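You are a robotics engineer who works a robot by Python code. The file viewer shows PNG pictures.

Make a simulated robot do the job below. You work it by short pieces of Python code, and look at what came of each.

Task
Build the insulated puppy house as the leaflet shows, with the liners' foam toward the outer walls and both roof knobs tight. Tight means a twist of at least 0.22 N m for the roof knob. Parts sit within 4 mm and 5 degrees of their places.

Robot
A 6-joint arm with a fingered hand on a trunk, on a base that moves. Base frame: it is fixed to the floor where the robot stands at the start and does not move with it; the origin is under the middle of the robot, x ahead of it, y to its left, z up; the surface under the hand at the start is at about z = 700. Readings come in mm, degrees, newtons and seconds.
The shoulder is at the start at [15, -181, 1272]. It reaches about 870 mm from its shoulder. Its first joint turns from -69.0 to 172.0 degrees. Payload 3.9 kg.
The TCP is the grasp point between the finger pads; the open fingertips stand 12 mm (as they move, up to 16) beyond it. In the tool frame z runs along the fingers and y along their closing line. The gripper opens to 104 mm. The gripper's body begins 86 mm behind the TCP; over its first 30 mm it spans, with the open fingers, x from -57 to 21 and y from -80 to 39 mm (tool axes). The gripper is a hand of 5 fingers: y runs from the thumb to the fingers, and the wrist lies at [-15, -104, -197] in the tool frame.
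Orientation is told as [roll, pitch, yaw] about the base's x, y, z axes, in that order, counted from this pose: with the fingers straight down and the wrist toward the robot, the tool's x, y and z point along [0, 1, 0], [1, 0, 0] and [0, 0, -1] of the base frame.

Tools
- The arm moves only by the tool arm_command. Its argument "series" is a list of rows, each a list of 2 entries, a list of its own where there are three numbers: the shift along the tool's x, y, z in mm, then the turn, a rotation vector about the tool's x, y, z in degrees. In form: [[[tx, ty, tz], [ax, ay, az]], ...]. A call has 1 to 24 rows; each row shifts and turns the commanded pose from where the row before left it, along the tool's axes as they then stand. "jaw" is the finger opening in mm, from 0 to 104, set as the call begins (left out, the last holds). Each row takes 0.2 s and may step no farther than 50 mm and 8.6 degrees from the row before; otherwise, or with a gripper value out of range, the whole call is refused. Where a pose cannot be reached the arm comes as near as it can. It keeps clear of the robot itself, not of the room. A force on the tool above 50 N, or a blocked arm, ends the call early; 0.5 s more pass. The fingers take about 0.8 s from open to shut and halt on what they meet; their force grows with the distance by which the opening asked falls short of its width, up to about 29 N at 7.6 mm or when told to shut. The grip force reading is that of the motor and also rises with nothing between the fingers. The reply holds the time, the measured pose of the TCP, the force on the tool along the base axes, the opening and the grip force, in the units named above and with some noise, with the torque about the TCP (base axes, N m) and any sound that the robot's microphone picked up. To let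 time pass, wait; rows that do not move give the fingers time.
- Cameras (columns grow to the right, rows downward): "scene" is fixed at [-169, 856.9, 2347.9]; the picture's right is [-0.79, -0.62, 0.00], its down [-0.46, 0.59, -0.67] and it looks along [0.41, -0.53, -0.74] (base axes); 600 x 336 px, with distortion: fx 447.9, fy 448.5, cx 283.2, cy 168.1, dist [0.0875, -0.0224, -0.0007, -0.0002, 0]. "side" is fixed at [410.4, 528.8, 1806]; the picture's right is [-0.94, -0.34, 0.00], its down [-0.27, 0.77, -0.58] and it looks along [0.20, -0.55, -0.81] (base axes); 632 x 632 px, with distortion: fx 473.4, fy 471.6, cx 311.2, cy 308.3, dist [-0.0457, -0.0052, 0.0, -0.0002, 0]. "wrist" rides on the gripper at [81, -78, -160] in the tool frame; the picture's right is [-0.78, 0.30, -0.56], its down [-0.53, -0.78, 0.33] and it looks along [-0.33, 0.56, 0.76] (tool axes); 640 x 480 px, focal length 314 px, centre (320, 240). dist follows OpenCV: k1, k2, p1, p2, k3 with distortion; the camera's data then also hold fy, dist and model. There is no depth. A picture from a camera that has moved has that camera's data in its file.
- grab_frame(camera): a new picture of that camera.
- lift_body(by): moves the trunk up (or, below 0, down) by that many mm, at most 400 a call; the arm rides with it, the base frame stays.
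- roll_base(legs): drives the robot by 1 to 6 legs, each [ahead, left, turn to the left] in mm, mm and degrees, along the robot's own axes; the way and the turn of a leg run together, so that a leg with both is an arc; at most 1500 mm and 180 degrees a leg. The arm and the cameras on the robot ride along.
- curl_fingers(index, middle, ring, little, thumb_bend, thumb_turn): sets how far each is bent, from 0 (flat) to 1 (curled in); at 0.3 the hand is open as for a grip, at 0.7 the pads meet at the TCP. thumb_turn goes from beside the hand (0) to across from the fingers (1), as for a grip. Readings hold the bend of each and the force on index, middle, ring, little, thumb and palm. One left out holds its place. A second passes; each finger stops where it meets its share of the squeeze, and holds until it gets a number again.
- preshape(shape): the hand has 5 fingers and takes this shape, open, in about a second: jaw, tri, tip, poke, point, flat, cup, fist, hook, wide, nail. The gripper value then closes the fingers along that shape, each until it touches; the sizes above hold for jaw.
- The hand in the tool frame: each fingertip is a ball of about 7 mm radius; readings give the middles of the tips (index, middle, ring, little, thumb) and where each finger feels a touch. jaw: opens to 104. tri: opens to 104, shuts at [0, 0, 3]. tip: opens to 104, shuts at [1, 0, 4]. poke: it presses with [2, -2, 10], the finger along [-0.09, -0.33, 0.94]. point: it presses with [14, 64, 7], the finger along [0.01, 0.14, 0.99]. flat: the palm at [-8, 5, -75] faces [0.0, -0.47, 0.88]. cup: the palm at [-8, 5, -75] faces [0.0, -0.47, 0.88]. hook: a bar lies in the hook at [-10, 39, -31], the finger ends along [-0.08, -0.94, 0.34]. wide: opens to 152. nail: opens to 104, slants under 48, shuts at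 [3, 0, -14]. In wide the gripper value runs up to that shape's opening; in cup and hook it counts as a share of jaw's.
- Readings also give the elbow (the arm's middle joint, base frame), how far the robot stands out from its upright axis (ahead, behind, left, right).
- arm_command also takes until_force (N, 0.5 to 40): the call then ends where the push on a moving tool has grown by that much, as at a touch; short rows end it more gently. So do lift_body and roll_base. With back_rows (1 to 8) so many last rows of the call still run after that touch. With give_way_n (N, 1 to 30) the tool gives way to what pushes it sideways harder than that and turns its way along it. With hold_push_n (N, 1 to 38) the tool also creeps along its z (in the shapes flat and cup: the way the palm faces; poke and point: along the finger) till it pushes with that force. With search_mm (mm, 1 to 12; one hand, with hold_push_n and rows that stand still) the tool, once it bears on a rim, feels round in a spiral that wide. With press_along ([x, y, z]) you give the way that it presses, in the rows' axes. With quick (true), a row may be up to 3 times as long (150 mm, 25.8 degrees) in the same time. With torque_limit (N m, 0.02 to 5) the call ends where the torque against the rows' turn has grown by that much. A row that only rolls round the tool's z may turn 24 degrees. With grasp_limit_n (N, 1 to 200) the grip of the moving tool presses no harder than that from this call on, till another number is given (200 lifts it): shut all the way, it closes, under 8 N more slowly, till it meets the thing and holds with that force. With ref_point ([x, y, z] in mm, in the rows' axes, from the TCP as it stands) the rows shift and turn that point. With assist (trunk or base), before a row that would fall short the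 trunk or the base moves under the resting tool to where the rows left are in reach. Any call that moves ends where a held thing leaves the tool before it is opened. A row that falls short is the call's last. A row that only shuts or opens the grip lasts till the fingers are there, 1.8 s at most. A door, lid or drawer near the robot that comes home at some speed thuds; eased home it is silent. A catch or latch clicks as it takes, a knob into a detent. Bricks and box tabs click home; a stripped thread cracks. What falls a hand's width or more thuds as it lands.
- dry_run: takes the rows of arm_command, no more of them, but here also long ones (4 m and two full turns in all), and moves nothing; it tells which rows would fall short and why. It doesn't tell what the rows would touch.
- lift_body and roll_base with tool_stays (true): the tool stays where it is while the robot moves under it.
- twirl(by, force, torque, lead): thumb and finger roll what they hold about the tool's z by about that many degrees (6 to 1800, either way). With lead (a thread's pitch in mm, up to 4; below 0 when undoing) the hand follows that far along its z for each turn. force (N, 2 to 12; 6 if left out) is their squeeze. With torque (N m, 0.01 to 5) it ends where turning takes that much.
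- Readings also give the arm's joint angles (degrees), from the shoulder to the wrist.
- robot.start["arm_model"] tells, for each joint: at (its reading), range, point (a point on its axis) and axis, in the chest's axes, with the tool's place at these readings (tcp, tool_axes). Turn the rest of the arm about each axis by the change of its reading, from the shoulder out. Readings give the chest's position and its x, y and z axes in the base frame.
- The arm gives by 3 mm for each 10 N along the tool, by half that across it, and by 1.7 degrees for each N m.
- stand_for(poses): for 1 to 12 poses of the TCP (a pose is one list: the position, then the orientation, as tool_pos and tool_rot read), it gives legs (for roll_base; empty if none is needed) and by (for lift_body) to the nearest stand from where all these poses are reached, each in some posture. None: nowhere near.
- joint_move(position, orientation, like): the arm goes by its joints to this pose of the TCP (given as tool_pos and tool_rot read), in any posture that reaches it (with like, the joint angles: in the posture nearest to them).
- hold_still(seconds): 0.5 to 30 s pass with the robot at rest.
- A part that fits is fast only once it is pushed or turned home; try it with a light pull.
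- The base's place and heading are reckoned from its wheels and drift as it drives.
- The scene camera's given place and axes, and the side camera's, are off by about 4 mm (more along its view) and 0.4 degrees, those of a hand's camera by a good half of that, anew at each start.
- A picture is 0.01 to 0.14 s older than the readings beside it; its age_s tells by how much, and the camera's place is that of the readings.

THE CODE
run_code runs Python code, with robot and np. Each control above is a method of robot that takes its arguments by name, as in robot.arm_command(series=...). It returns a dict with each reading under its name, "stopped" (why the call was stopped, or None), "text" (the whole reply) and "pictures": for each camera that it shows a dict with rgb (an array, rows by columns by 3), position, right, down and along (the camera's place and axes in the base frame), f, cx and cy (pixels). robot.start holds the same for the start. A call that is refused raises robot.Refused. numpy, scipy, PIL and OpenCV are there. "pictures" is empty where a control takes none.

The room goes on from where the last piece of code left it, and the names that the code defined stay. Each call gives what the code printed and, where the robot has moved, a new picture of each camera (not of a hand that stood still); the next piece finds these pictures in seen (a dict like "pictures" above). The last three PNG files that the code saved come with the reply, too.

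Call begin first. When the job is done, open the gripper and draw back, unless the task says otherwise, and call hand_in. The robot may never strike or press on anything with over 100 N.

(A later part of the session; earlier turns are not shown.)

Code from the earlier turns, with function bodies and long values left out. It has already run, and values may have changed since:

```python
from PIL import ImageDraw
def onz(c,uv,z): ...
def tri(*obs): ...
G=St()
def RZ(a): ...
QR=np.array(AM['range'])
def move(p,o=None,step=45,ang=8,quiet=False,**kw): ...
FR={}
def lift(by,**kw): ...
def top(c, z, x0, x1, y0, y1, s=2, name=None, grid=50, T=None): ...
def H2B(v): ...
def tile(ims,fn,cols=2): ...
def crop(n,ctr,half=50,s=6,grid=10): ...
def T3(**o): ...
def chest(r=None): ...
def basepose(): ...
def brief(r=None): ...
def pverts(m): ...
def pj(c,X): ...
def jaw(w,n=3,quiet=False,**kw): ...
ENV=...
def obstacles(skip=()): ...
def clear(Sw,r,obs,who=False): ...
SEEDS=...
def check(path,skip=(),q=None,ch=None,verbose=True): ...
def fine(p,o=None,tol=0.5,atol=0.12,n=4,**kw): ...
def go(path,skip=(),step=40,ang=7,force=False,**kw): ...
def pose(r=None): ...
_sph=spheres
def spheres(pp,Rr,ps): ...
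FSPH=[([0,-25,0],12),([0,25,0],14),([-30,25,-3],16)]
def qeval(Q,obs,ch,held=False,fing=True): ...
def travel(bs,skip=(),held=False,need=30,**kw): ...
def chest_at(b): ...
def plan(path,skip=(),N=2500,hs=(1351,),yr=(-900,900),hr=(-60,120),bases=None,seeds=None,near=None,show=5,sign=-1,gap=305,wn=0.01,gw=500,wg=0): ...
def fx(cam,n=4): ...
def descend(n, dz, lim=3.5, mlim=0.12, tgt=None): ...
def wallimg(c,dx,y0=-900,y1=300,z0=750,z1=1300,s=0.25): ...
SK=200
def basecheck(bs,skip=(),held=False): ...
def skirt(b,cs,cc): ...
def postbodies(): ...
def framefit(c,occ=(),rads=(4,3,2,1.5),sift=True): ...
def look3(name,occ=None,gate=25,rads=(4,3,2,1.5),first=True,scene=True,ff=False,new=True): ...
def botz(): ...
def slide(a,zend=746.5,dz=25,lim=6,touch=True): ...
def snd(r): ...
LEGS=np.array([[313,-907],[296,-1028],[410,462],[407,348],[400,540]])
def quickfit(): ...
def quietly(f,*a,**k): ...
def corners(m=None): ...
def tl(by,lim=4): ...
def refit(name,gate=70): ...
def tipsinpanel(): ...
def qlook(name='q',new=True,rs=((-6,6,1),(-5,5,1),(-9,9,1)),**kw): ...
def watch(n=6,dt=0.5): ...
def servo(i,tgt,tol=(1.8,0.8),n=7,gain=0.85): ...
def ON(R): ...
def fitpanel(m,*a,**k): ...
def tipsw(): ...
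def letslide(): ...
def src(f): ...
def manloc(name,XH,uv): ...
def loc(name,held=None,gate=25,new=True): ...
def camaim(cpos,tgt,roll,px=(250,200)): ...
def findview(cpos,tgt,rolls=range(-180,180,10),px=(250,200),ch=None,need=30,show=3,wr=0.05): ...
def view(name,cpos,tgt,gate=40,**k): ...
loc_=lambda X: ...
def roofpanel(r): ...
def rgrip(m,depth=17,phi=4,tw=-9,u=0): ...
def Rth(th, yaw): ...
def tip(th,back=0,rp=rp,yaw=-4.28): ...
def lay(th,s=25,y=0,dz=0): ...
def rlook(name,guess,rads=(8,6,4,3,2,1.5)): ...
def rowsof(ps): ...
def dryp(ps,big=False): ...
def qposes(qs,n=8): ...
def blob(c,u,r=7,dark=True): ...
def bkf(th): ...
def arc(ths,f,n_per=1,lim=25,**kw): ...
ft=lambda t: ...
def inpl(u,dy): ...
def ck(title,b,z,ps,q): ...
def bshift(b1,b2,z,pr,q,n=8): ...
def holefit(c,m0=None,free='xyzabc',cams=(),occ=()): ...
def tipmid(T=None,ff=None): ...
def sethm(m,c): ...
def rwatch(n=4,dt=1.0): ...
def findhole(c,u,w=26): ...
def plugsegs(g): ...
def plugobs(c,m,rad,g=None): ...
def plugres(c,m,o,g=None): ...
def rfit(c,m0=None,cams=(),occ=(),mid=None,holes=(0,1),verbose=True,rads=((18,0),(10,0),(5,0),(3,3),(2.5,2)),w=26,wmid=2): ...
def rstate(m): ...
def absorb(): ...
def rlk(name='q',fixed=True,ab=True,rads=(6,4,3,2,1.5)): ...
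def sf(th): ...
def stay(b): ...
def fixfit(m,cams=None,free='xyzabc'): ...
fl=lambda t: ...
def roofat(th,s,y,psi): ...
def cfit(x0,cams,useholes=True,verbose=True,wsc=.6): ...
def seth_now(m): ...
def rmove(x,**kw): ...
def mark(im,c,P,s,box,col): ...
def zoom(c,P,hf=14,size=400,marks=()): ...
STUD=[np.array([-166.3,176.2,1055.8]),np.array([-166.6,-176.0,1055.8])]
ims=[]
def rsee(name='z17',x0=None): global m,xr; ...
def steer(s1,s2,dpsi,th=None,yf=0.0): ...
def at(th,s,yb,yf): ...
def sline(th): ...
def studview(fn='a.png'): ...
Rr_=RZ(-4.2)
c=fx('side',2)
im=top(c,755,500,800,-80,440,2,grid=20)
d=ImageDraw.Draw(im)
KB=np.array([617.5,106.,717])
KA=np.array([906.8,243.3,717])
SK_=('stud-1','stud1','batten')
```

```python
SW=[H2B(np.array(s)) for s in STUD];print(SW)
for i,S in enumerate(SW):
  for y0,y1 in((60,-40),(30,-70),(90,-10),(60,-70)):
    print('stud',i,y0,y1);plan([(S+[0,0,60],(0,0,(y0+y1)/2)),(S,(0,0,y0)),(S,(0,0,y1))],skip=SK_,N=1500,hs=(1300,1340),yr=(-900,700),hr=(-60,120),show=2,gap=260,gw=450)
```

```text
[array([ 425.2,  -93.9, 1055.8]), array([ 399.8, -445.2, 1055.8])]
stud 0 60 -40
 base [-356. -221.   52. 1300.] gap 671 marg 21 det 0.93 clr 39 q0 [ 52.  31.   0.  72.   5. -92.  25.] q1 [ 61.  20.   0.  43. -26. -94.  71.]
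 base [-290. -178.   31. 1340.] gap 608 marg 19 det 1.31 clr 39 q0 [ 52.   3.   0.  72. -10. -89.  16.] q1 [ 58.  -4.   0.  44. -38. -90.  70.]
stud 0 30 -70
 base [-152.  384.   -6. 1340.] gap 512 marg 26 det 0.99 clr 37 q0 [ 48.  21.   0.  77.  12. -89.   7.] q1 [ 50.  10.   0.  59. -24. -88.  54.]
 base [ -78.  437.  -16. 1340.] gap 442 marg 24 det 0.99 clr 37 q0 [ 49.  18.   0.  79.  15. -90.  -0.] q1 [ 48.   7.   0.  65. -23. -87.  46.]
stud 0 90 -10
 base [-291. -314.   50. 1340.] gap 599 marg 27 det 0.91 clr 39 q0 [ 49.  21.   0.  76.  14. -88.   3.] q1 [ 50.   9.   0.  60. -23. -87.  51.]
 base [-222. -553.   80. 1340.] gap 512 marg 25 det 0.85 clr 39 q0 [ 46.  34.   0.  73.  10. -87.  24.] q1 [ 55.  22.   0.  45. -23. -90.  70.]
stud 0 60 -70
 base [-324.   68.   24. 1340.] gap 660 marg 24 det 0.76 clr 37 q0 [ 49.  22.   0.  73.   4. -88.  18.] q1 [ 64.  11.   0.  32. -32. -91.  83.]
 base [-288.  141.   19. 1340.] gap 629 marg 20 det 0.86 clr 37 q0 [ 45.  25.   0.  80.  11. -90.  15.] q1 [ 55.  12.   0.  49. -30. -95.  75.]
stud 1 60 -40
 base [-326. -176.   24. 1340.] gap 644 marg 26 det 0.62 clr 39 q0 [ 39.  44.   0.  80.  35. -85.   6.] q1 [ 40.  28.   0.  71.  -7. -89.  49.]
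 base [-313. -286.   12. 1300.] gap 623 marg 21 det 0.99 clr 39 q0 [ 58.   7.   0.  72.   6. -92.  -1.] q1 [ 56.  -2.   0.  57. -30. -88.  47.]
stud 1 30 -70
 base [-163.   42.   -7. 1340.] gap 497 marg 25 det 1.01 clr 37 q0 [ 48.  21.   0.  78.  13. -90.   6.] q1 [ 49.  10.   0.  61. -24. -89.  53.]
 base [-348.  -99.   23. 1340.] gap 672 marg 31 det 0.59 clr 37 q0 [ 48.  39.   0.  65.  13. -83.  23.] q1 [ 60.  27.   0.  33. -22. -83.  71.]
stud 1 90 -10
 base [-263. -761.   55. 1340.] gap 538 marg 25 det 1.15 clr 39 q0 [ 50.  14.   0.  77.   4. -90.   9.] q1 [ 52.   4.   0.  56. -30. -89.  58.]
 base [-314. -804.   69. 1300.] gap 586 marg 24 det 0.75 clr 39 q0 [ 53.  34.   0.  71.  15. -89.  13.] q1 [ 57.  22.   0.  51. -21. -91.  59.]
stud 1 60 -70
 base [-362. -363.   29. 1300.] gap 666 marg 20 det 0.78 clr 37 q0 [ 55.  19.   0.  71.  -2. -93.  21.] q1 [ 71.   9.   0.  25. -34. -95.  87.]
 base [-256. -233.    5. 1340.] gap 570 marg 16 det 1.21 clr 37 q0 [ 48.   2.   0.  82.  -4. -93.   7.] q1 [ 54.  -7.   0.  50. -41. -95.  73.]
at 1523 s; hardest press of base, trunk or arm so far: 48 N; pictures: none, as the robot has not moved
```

```python
print(basepose())
travel([(-250,-200,40),(-100,330,22)])
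c=loc('k0',gate=70);print(basepose());brief()
```

```text
[-285.3 -597.4   69.7]
basecheck (107, array([-181.8,   40.9,   40. ])) body 187
t 1528.4 pos [ 456.6 -171.1 1231.6] H [-129.4  101.5 1231.6] rot [-0.1 -0.5  5.8] F [-0.3, -0.3, 0.4] M [-0.04, -0.01, -0.04] open 54.5 gf 0.0 ff [0.0, 0.1, 0.0, 0.0, 0.0, 0.0] J [  59   25    0   88    2 -112   19] | stop: None
base [-253.6 -193.4   40.9]
t 1533.1 pos [ 593.2  140.1 1234.1] H [ -15.3  421.7 1234.1] rot [  0.1  -0.5 -12.5] F [0.1, 0.3, 0.7] M [0.03, -0.02, 0.04] open 54.5 gf 0.1 ff [0.1, 0.0, 0.0, 0.0, 0.0, 0.0] J [  59   25    0   88    2 -112   19] | stop: None
base [-83.9 348.3  22.4]
reloc n 77 inl 70 med 0.25 shift at cam [ 24.3 -16.9] yaw -2.28
D [-9.54, -113.66, -25.0] base [-54.6 355.9  20.1]
pnp n 72 med 0.21 dp [ 0.1 -0.5 -0.9] dr [0.01, -0.03, 0.02]
tool corr [-0.2  0.9 -2.8] [-0.06, 0.06, 0.04]
[-54.6 355.9  20.1]
t 1533.6 pos [ 614.   122.2 1231.2] H [   6.6  405.2 1231.2] rot [ -0.1  -0.5 -14.8] F [0.4, 0.9, 0.0] M [-0.02, 0.04, 0.03] open 54.5 gf 0.1 ff [0.1, 0.0, 0.0, 0.0, 0.0, 0.0] J [  59   25    0   88    2 -112   19] | stop: None
at 1534 s; hardest press of base, trunk or arm so far: 48 N; pictures: scene, wrist, side
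```

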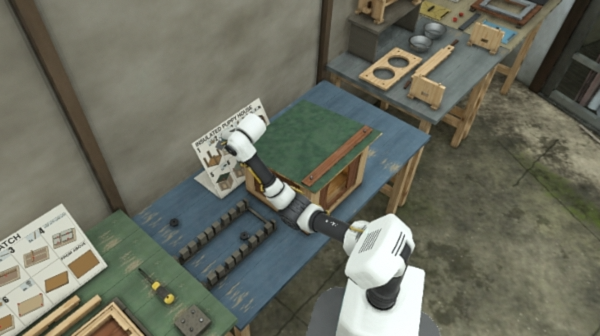

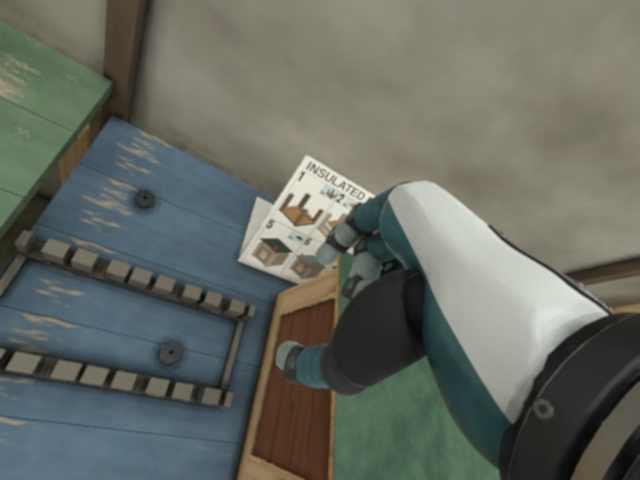

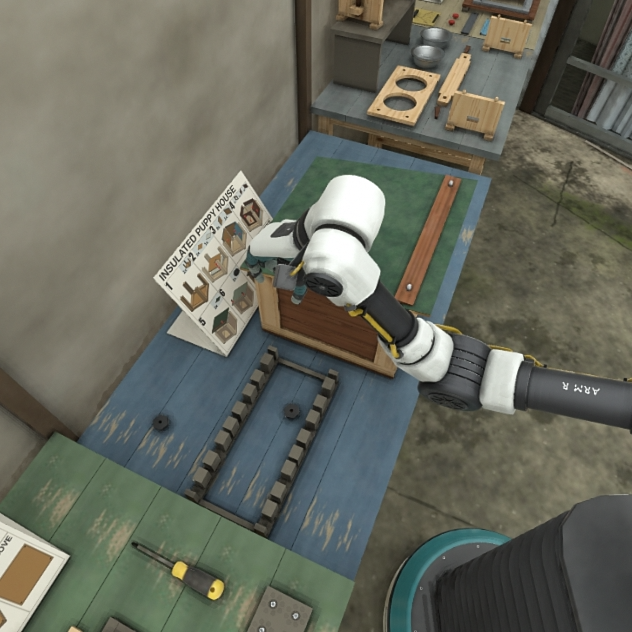

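```python
print(SK,LEGS)
res=plan([(KA+[0,0,150],(0,0,10)),(KA+[0,0,-4],(0,0,10))],bases=[(85,320,25,1100),(85,320,25,1150),(60,380,22,1100),(75,380,22,1100),(75,300,28,1130)],show=6)
print(basecheck([(80,320,25)]))
```

```text
200 [[  313  -907]
 [  296 -1028]
 [  410   462]
 [  407   348]
 [  400   540]]
 base [  85.  320.   25. 1100.] gap 270 marg 36 det 0.83 clr 32 q0 [ 69.  17.   0.  57.   7. -79.   4.] q1 [ 61.  15.   0.  41.   7. -57.   4.]
 base [  75.  380.   22. 1100.] gap 284 marg 25 det 0.41 clr 32 q0 [ 73.  19.   0.  49.  10. -76.  -2.] q1 [ 69.  17.   0.  27.  11. -51.  -4.]
basecheck (140, array([ 80. , 320. ,  20.1])) body 8
-1
at 1534 s; hardest press of base, trunk or arm so far: 48 N; pictures: none, as the robot has not moved
```

```python
res=plan([(KA+[0,0,150],(0,0,20)),(KA+[0,0,-4],(0,0,20))],bases=[(80,240,33,1100),(80,240,33,1130),(80,250,36,1100),(80,250,36,1130)],show=6)
travel([(80,245,34)])
c=loc('k1',gate=40);print(basepose());brief()
b=basepose();q=np.array(G.r['joint angles'])
for z in (1250,1200,1150,1120): print(z,qeval(q[None],obstacles(),chest_at(np.r_[b,z]))[:3])
```

```text
base [  80.  250.   36. 1100.] gap 269 marg 33 det 0.94 clr 32 q0 [ 63.  28.   0.  64.  17. -82.   2.] q1 [ 54.  25.   0.  51.  17. -61.   1.]
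 base [  80.  240.   33. 1100.] gap 269 marg 34 det 0.87 clr 32 q0 [ 67.  22.   0.  59.  12. -81.   1.] q1 [ 59.  19.   0.  45.  13. -58.  -1.]
 base [  80.  250.   36. 1130.] gap 269 marg 37 det 0.67 clr 32 q0 [ 60.  26.   0.  60.  16. -77.   2.] q1 [ 56.  23.   0.  39.  16. -53.  -2.]
 base [  80.  240.   33. 1130.] gap 269 marg 27 det 0.44 clr 32 q0 [ 64.  21.   0.  54.  12. -75.   0.] q1 [ 63.  18.   0.  29.  12. -48.  -4.]
basecheck (89, array([ 80. , 245. ,  20.1])) body 23
t 1536.5 pos [ 785.5  180.7 1231.7] H [ 173.6  475.8 1231.7] rot [-0.2 -0.4 -0.9] F [0.1, 0.1, 0.0] M [0.0, 0.01, -0.02] open 54.5 gf 0.1 ff [0.0, 0.0, 0.1, 0.1, 0.0, 0.0] J [  59   25    0   88    2 -112   19] | stop: None
base [ 78.2 246.2  34.1]
reloc n 33 inl 32 med 0.44 shift at cam [-1.1 -0.9] yaw -0.15
D [-11.6, -112.68, -25.15] base [ 77.1 246.9  34. ]
pnp n 34 med 0.31 dp [-0.7 -0.6  0.9] dr [0.02, -0.04, 0.03]
tool corr [-1.9  0.5 -0.4] [0.12, -0.01, -0.0]
[ 77.1 246.9  34. ]
t 1537.0 pos [ 783.7  178.7 1231.7] H [ 172.   473.7 1231.7] rot [-0.1 -0.4 -1.1] F [-1.0, 0.2, 0.1] M [0.0, 0.01, 0.0] open 54.5 gf 0.1 ff [0.1, 0.1, 0.0, 0.0, 0.0, 0.1] J [  59   25    0   88    2 -112   19] | stop: None
1250 (array([133.2]), array([-1.]), array([3.]))
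1200 (array([118.8]), array([-1.]), array([3.]))
1150 (array([112.4]), array([-1.]), array([3.]))
1120 (array([111.]), array([-1.]), array([3.]))
at 1537 s; hardest press of base, trunk or arm so far: 48 N; pictures: scene, wrist, side
```

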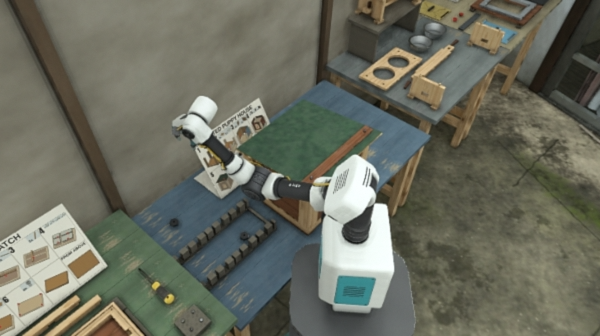

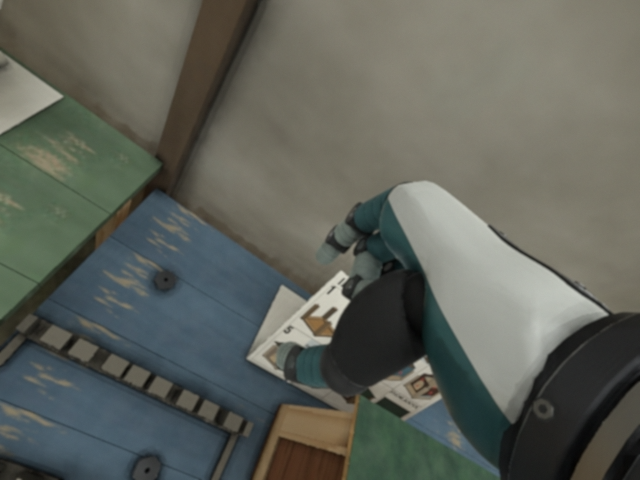

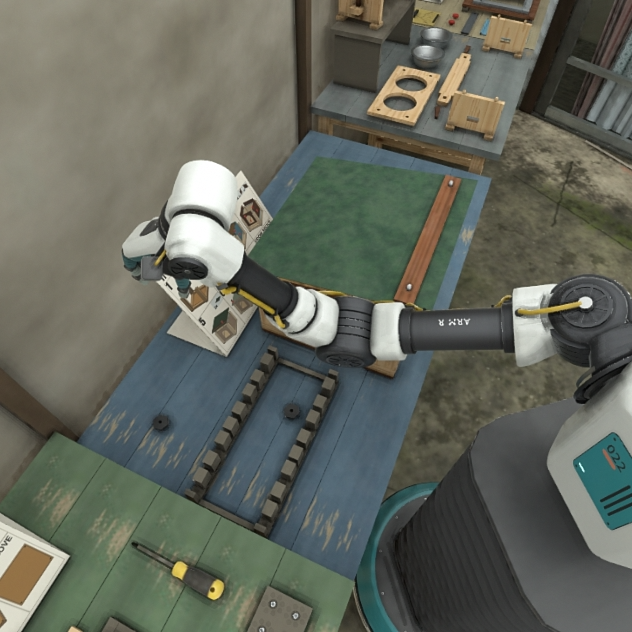

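```python
print(chest()[0]);lift(-205);print(chest());brief()
go([(KA+[0,0,130],(0,0,20))])
c=loc('k2',gate=30);brief()
```

```text
[  57.5  225.6 1313.2]
t 1540.1 pos [791.7 187.3 984.6] H [179.3 482.8 984.6] rot [-2.5  3.1 -1. ] F [-0.3, 0.7, 0.5] M [0.0, 0.01, 0.04] open 54.5 gf 0.0 ff [0.0, 0.0, 0.0, 0.0, 0.0, 0.1] J [  61   27    0   93    5 -116   20] | stop: None
   >> the hand was carried 12.0 mm aside
chest [-60.9, 371.3, 1105.5] [[0.5067, 0.8474, -0.1585], [-0.858, 0.5136, 0.0031], [0.084, 0.1345, 0.9873]] [-211.0, 246.0]
(array([  91.1,  249.3, 1105.5]), array([[ 0.8, -0.6,  0.1],
       [ 0.6,  0.8,  0.1],
       [-0.2,  0. ,  1. ]]))
t 1540.1 pos [791.7 187.3 984.6] H [179.3 482.8 984.6] rot [-2.5  3.1 -1. ] F [-0.3, 0.7, 0.5] M [0.0, 0.01, 0.04] open 54.5 gf 0.0 ff [0.0, 0.0, 0.0, 0.0, 0.0, 0.1] J [  61   27    0   93    5 -116   20] | stop: None
    [906.8 243.3 847. ] q [ 63.  24.   0.  60.  14. -78.   1.] ok True marg 5 det 0.99 clr 103 ('railF', 2)
t 1541.5 pos [907.6 241.3 846.9] H [291.  544.9 846.9] rot [ 0.3  0.3 19.7] F [1.0, -0.9, 0.6] M [0.0, 0.01, 0.0] open 54.5 gf 0.1 ff [0.0, 0.0, 0.1, 0.0, 0.0, 0.1] J [ 65  24   0  56  14 -77   0] | stop: None
reloc n 7 inl 5 med 0.52 shift at cam [-0.3  3.3] yaw -0.66
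pnp n 7 med 0.44 dp [-2.8  0.4  1.5] dr [0.21, -0.09, -0.62]
tool corr [-4.7  0.  -0.5] [0.21, 0.03, -0.53]
t 1542.0 pos [904.8 241.  846.7] H [288.3 544.4 846.7] rot [ 0.2  0.2 19. ] F [0.0, -0.2, 0.1] M [-0.02, -0.01, 0.0] open 54.5 gf 0.0 ff [0.1, 0.1, 0.0, 0.0, 0.1, 0.0] J [ 64  24   0  56  14 -76   0] | stop: None
at 1542 s; hardest press of base, trunk or arm so far: 48 N; pictures: scene, wrist, side
```

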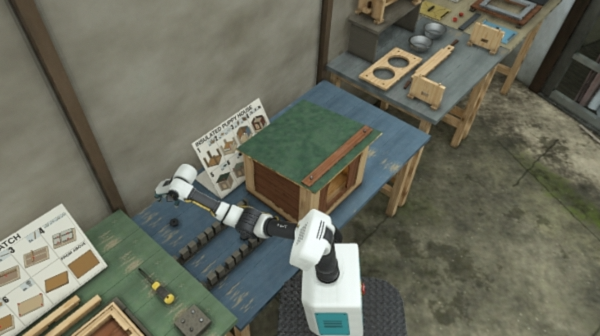

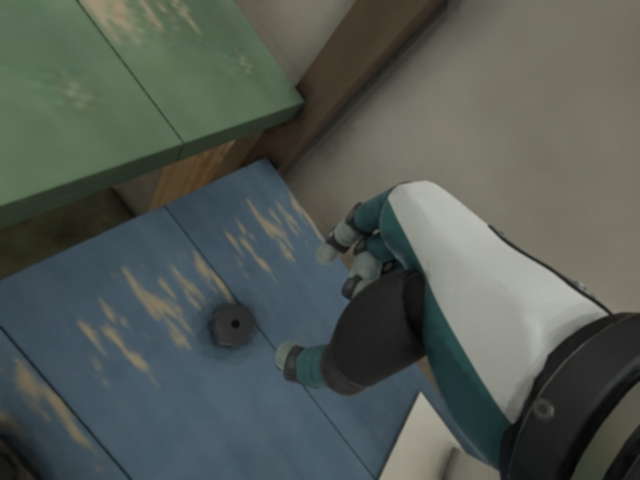

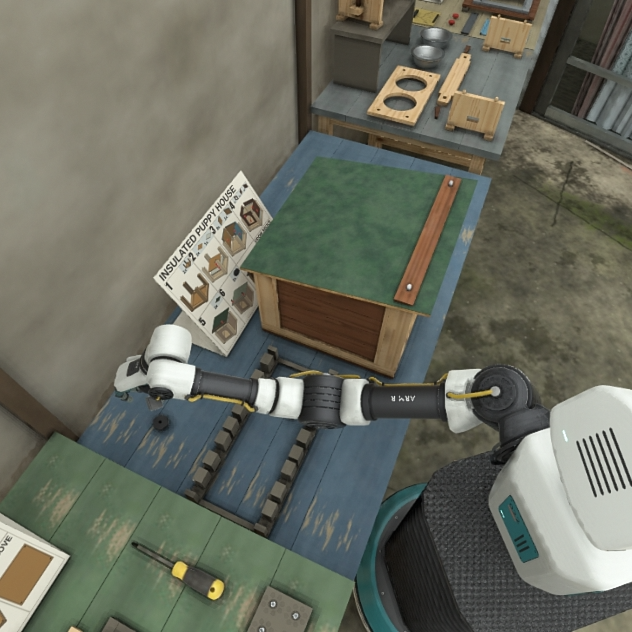

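```python
G.nosift=True
c=loc('k2');
go([(KA+[0,0,45],(0,0,20))]);c=loc('k3')
go([(KA+[50,30,30],(0,0,20))]);c=loc('k4')
ims=[]
for n in('k2','k3','k4'):
    u=pj(FR[n],KA[None])[0];ub=blob(FR[n],u,8);print(n,u,ub,onz(FR[n],ub,717));ims.append(crop(n,ub,45,6))
tile(ims,'a.png',3)
```

```text
[906.8 243.3 762. ] q [ 58.  23.   0.  53.  15. -66.   0.] ok True marg 42 det 1.04 clr 81 ('table', 17)
t 1543.6 pos [908.2 244.8 760.4] H [291.4 548.5 760.4] rot [-0.2 -0.1 20.2] F [0.6, 0.2, -0.8] M [-0.01, 0.02, 0.01] open 54.5 gf 0.0 ff [0.0, 0.0, 0.0, 0.0, 0.1, 0.0] J [ 59  22   0  50  15 -64  -1] | stop: None
    [956.8 273.3 747. ] q [ 84.  18.   0.   3.   9. -42.  -8.] ok False marg 1 det 0.24 clr 70 ('table', 17)
Traceback (most recent call last):
  File "code298", line 4, in <module>
    go([(KA+[50,30,30],(0,0,20))]);c=loc('k4')
    ~~^^^^^^^^^^^^^^^^^^^^^^^^^^^^
  File "code35", line 18, in go
    if not check(path,skip) and not force: raise RuntimeError('path check failed')
                                           ^^^^^^^^^^^^^^^^^^^^^^^^^^^^^^^^^^^^^^^
RuntimeError: path check failed
at 1544 s; hardest press of base, trunk or arm so far: 48 N; pictures: scene, wrist, side
```

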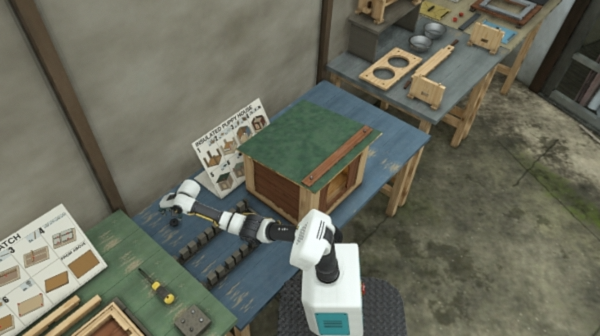

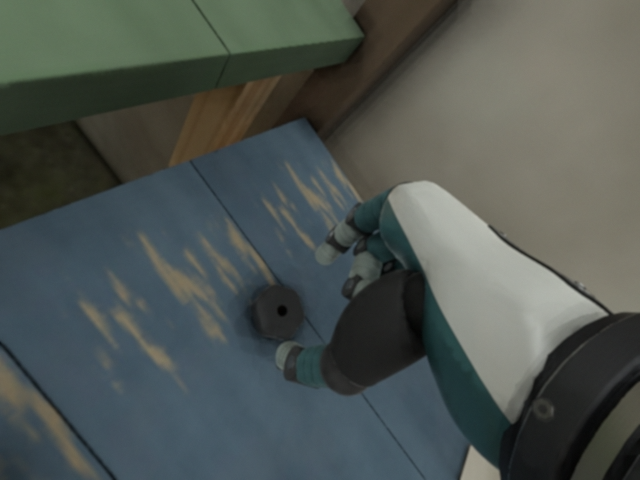

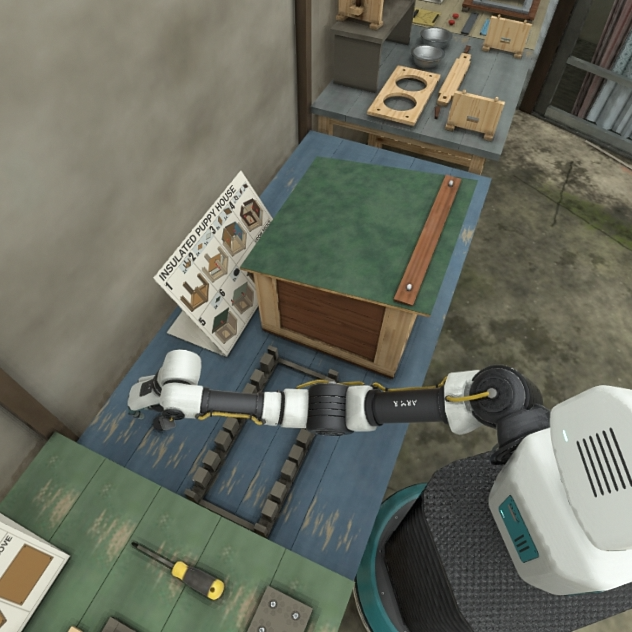

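```python
go([(KA+[-70,-10,30],(0,0,20))]);c=loc('k4')
ims=[];ob={}
for n in('k2','k3','k4'):
    u=pj(FR[n],KA[None])[0];ub=blob(FR[n],u,8);ob[n]=ub;print(n,u,ub,onz(FR[n],ub,717))
    im=crop(n,ub,45,6);ims.append(im.point(lambda v:min(255,int(v*1.9))))
tile(ims,'a.png',3);T3(**ob)
```

```text
[836.8 233.3 747. ] q [ 40.  25.   0.  80.  17. -75.   9.] ok True marg 40 det 1.15 clr 60 ('railB', 18)
t 1545.0 pos [836.  237.9 744.1] H [219.9 536.5 744.1] rot [ 0.2 -0.1 20.2] F [0.4, -0.7, 0.7] M [0.04, -0.02, 0.02] open 54.5 gf 0.0 ff [0.1, 0.1, 0.1, 0.0, 0.0, 0.1] J [ 41  24   0  78  17 -74   8] | stop: None
k2 [234.9 322.2] [235.2 323.7] [906.1 242.1 717. ]
k3 [279.8 308.6] [281.7 310.4] [907.  241.4 717. ]
k4 [338.3 240.5] [343.6 248.2] [906.1 235.6 717. ]
[906.3 239.7 717. ] H [289.9 543.3 717. ] res [2.4 1.8 4.1]
at 1546 s; hardest press of base, trunk or arm so far: 48 N; pictures: scene, wrist, side, a.png
```

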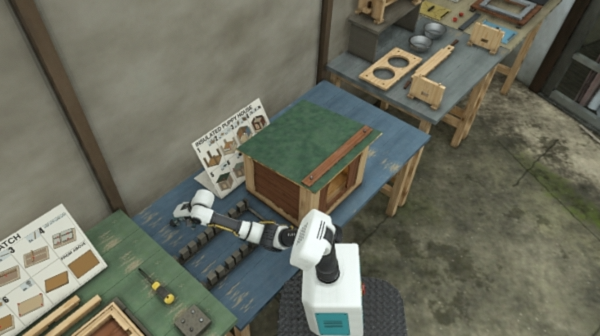

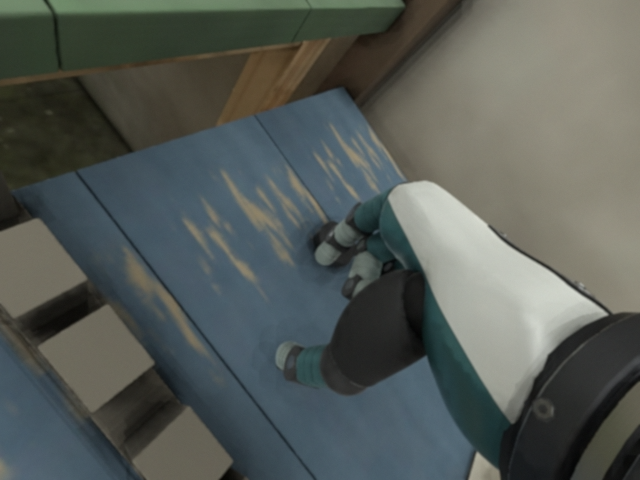

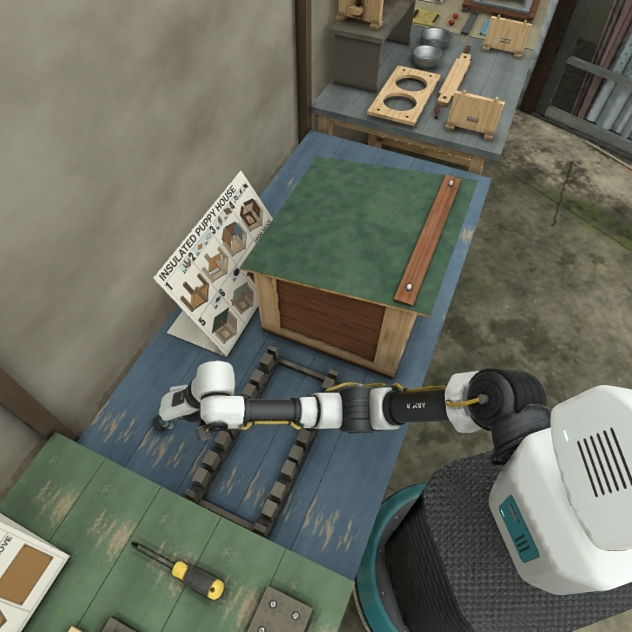

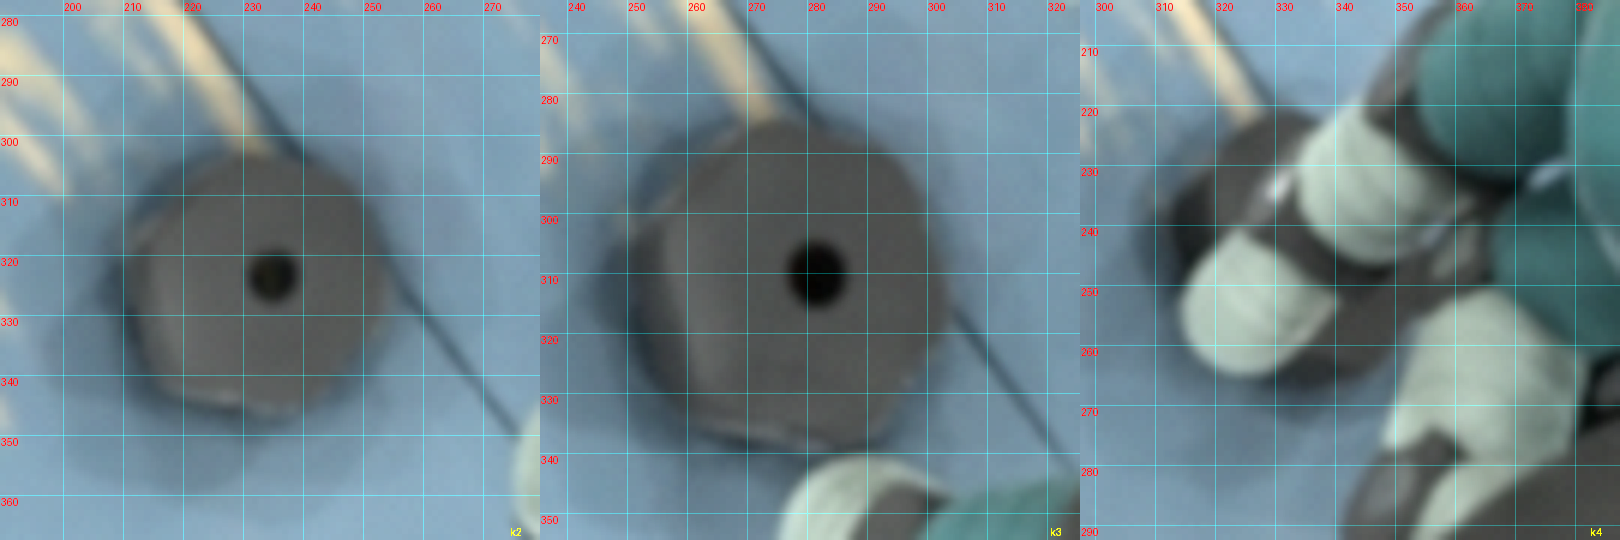

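```python
KA=np.array([906.8,241.5,717])
go([(KA+[-60,-5,50],(0,0,20)),(KA+[0,0,50],(0,0,20))]);jaw(70,3,quiet=True);fine(KA+[0,0,28],(0,0,20));c=loc('k5')
def bright(im,g=1.9): return im.point(lambda v:min(255,int(v*g)))
ub=blob(c,pj(c,KA[None])[0],8);print(ub,onz(c,ub,717));T3(k2=ob['k2'],k3=ob['k3'],k5=ub)
tile([bright(top(FR[n],717,870,945,205,280,7,grid=10)) for n in('k2','k3','k5','u1','u2','g4')],'a.png',3)
```

```text
[846.8 236.5 767. ] q [ 43.  25.   0.  79.  17. -77.   8.] ok True marg 38 det 1.19 clr 62 ('railF', 2)
    [906.8 241.5 767. ] q [ 58.  23.   0.  54.  15. -67.   0.] ok True marg 42 det 1.06 clr 72 ('railF', 2)
t 1547.1 pos [908.5 240.1 764.1] H [292.1 543.8 764.1] rot [-0.2  0.1 20.3] F [0.5, 0.5, -0.2] M [-0.01, 0.01, -0.02] open 54.5 gf 0.0 ff [0.1, 0.0, 0.0, 0.1, 0.0, 0.0] J [ 60  23   0  50  15 -65  -1] | stop: None
fine err [-0.  -0.4  0.6] [0.09, 0.35, 0.05] F [0.0, 1.0, 0.5]
[302.2 294.1] [916.7 240.2 717. ]
[894.2 248.6 749.5] H [277.2 551.2 749.5] res [1.3 3.1 2.3]
at 1552 s; hardest press of base, trunk or arm so far: 48 N; pictures: scene, wrist, side, a.png
```

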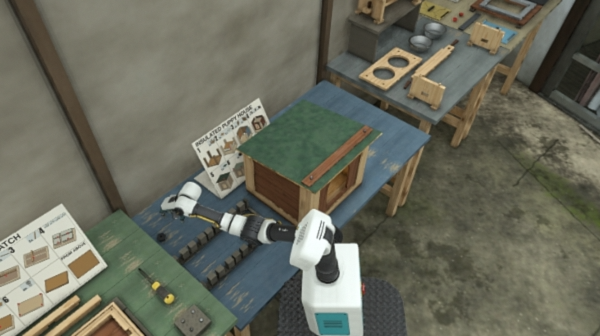

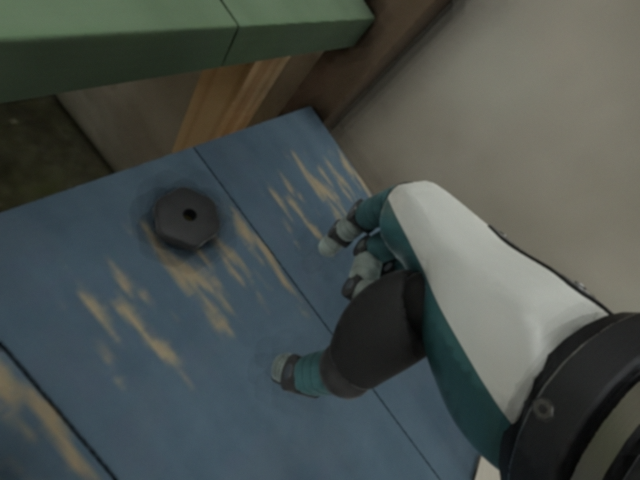

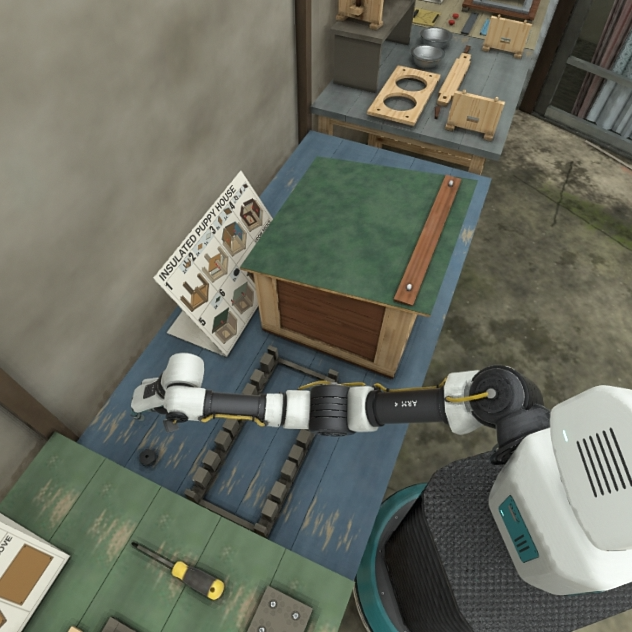

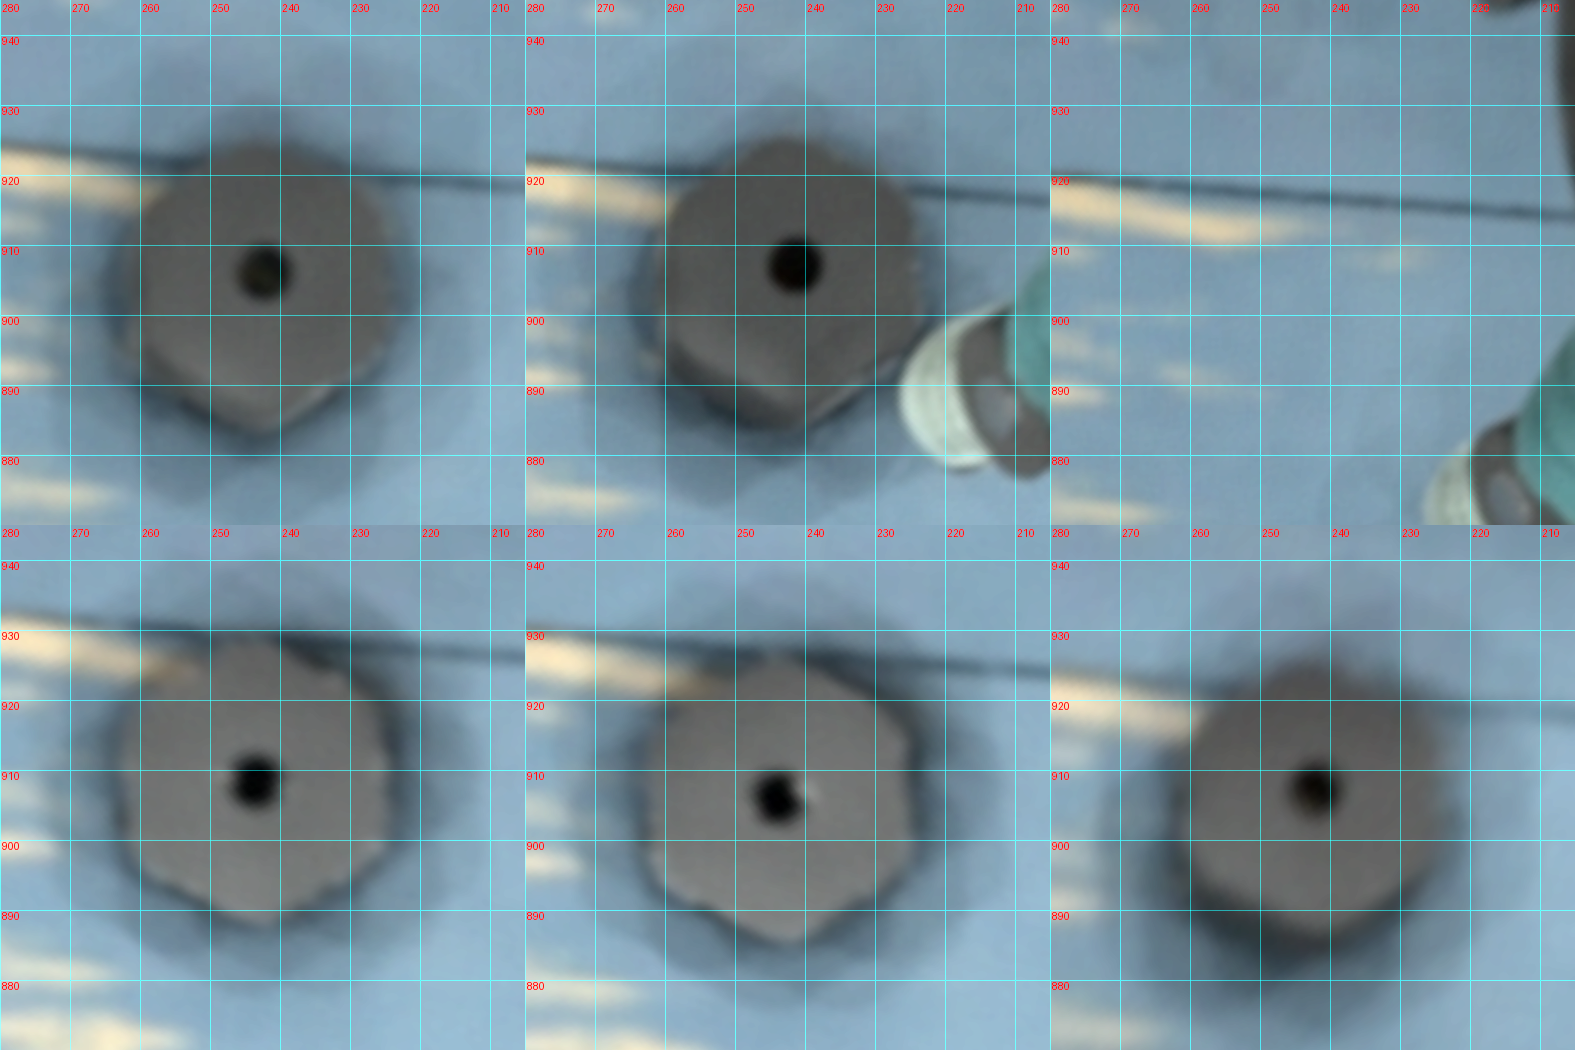

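```python
c=FR['k5'];ub=blob(c,(189,214),8);X=onz(c,ub,717);print(ub,X)
s=fx('side');us=blob(s,(148,456),3);print(us,onz(s,us,717))
print(tri((c,ub),(s,us)))
print(G.r['text'][:700])
tile([bright(top(c,717,X[0]-35,X[0]+35,X[1]-35,X[1]+35,8,grid=10)),bright(crop('k5',ub,45,6))],'a.png',2)
```

```text
[189.8 213.8] [892.5 328.  717. ]
[146.3 455.8] [894.9 327.6 717. ]
(array([893.5, 327.9, 717.5]), array([1.1, 1.1]))
time_s: 1551.8
tool_pos: [680.6, 711.3, 744.3]
tool_rot: [-0.2, -0.3, 45.1]
wrist_force: [-0.1, 0.7, -0.8]
mean force: [0.31, -0.17, 0.13]
moment: [0.03, 0.01, 0.04]
opening: 67.9
grasp_force: 0.0
shape: tip
bend: [0.43, 0.93, 0.95, 0.96, 0.45, 0.99]
finger forces: [0.0, 0.0, 0.0, 0.0, 0.0, 0.0]
fingertips: [[-0.2, 41.2, 4.6], [-9.9, -3.8, -47.3], [-25.4, -6.8, -55.1], [-36.3, -8.5, -62.1], [0.0, -43.2, 3.3]]
joint angles: [57.7, 22.3, 0.0, 49.4, 14.8, -62.5, -0.7]
elbow: [346.4, 462.7, 924.5]
trunk travel left (down, up): [-211.0, 246.0]
robot x, y, heading: [-72.5, 363.2, 59.1]
stands out: [744.0, 323.0, 284.0, 531.0]
chest position: [-61.3, 372.5, 1106.4]
chest axes: [[0.5065, 0.8474, -0.
at 1552 s; hardest press of base, trunk or arm so far: 48 N; pictures: a.png
```

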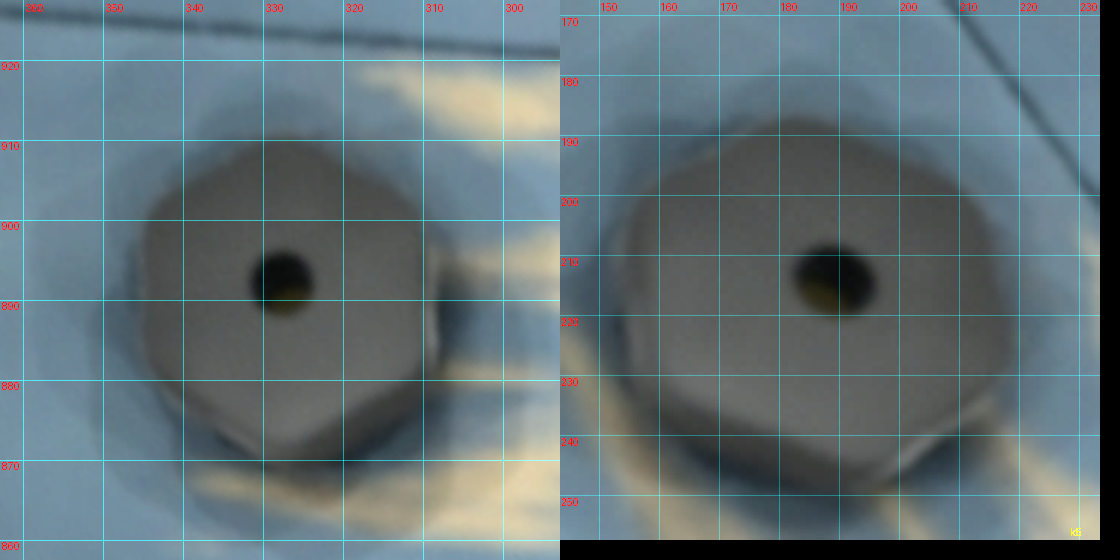

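```python
KA=np.array([893.,328,717])
print(check([(KA+[0,0,45],(0,0,31)),(KA+[0,0,-2],(0,0,31))]))
go([(pose()[0]+[0,0,20],(0,0,20)),(KA+[0,0,48],(0,0,31))]);jaw(62,3,quiet=True);fine(KA+[0,0,30],(0,0,31),n=3);c=loc('k6')
def hole(c,P,z=None,r=8):
    ub=blob(c,pj(c,np.array(P)[None])[0],r);X=onz(c,ub,P[2] if z is None else z);p,R=c['tool'];print('hole px',ub,'world',X,'tool',R.T@(X-p));return X
X=hole(c,KA);T3(k5=(189.8,213.8),k6=blob(c,pj(c,KA[None])[0],8))
tile([bright(top(c,717,X[0]-35,X[0]+35,X[1]-35,X[1]+35,8,grid=10))],'a.png',1)
```

```text
[893. 328. 762.] q [ 63.  15.   0.  47.  14. -65.  -8.] ok True marg 38 det 0.99 clr 26 ('green', 17)
    [893. 328. 715.] q [ 63.  15.   0.  39.  15. -57. -10.] ok True marg 37 det 0.75 clr 26 ('green', 17)
True
    [906.8 242.  764.3] q [ 58.  23.   0.  53.  15. -67.   0.] ok True marg 46 det 1.04 clr 83 ('table', 17)
    [893. 328. 765.] q [ 63.  15.   0.  48.  14. -65.  -8.] ok True marg 38 det 1.01 clr 26 ('green', 17)
t 1553.9 pos [891.7 327.5 766.4] H [269.  629.8 766.4] rot [ 0.4  0.2 31.1] F [0.0, 0.1, -0.8] M [-0.01, -0.01, 0.02] open 67.9 gf 0.1 ff [0.0, 0.0, 0.1, 0.0, 0.0, 0.1] J [ 64  16   0  45  15 -65  -9] | stop: None
fine err [-0.7 -2.  -1.4] [0.15, -0.26, -0.15] F [-1.0, -0.3, -0.1]
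hole px [289.9 305.3] world [893.4 329.4 717. ] tool [-1.3  0.7 29.9]
[894.7 328.8 713.6] H [272.  631.3 713.6] res [0.5 0.5]
at 1557 s; hardest press of base, trunk or arm so far: 48 N; pictures: scene, wrist, side, a.png
```

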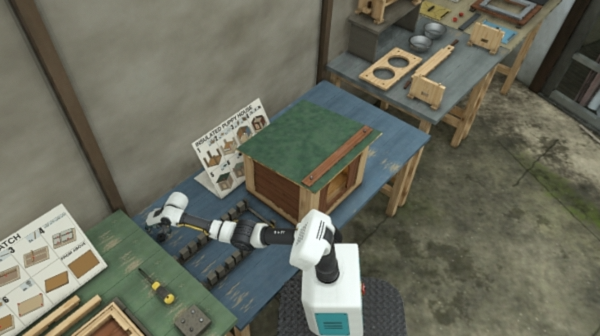

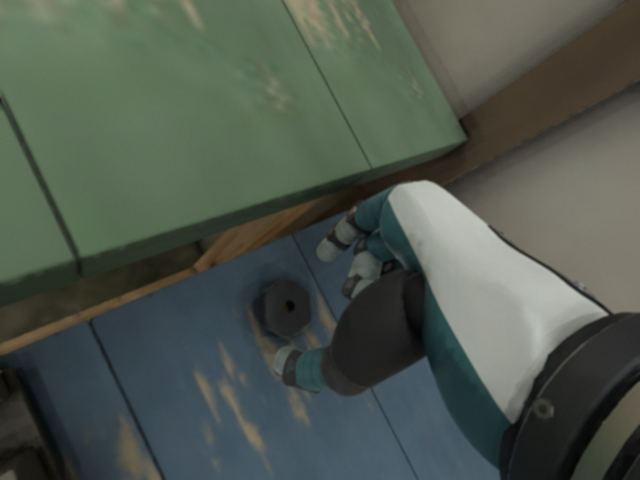

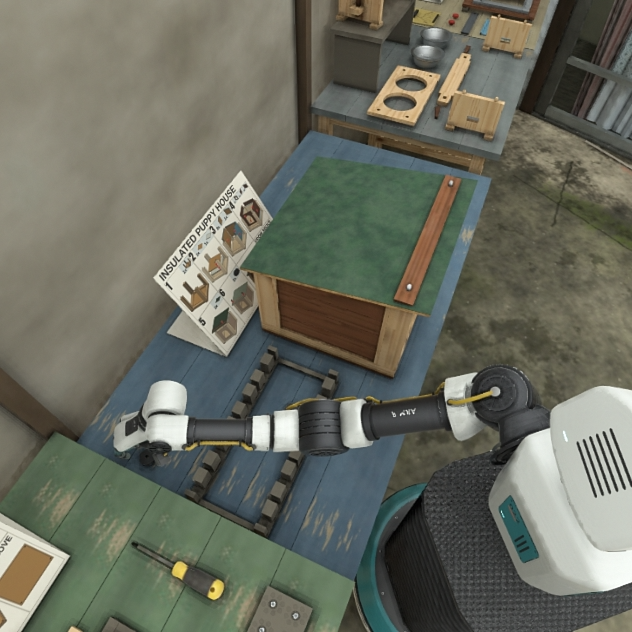

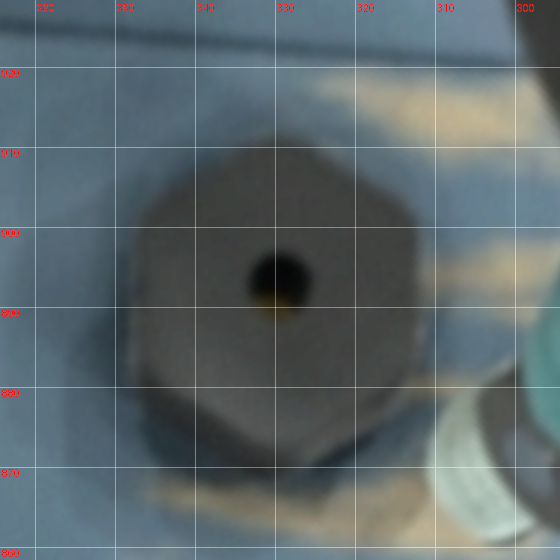

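```python
KA=np.array([894.,329,716])
r=move([894,329,722],(0,0,31),step=8,until_force=3)
r=move([894,329,706],(0,0,31),step=3,until_force=2)
c=loc('k7');X=hole(c,KA)
tile([bright(crop('k7',(320,300),80,5,20),1.6)],'a.png',1)
```

```text
t 1558.8 pos [896.2 328.4 721.9] H [273.5 631.  721.9] rot [-0.   0.3 31.2] F [0.5, 0.3, -0.6] M [0.0, 0.02, 0.0] open 61.7 gf 0.2 ff [0.1, 0.1, 0.1, 0.0, 0.0, 0.1] J [ 66  15   0  33  15 -55 -12] | stop: None
t 1560.4 pos [894.5 328.7 711.9] H [271.7 631.2 711.9] rot [ 0.2 -0.2 31.1] F [-0.5, 0.0, 1.3] M [0.06, 0.01, 0.0] open 61.5 gf 0.0 ff [1.3, 0.0, 0.0, 0.0, 0.3, 0.0] J [ 66  15   0  33  15 -53 -12] | stop: stopped in row 6: the force on the tool changed by as much as was asked; the commanded pose now lies on the row's line, as far along as the tool got
hole px [317.1 296.1] world [893.4 326.9 716. ] tool [-1.1  0.1 -4.6]
at 1561 s; hardest press of base, trunk or arm so far: 48 N; pictures: scene, wrist, side, a.png
```

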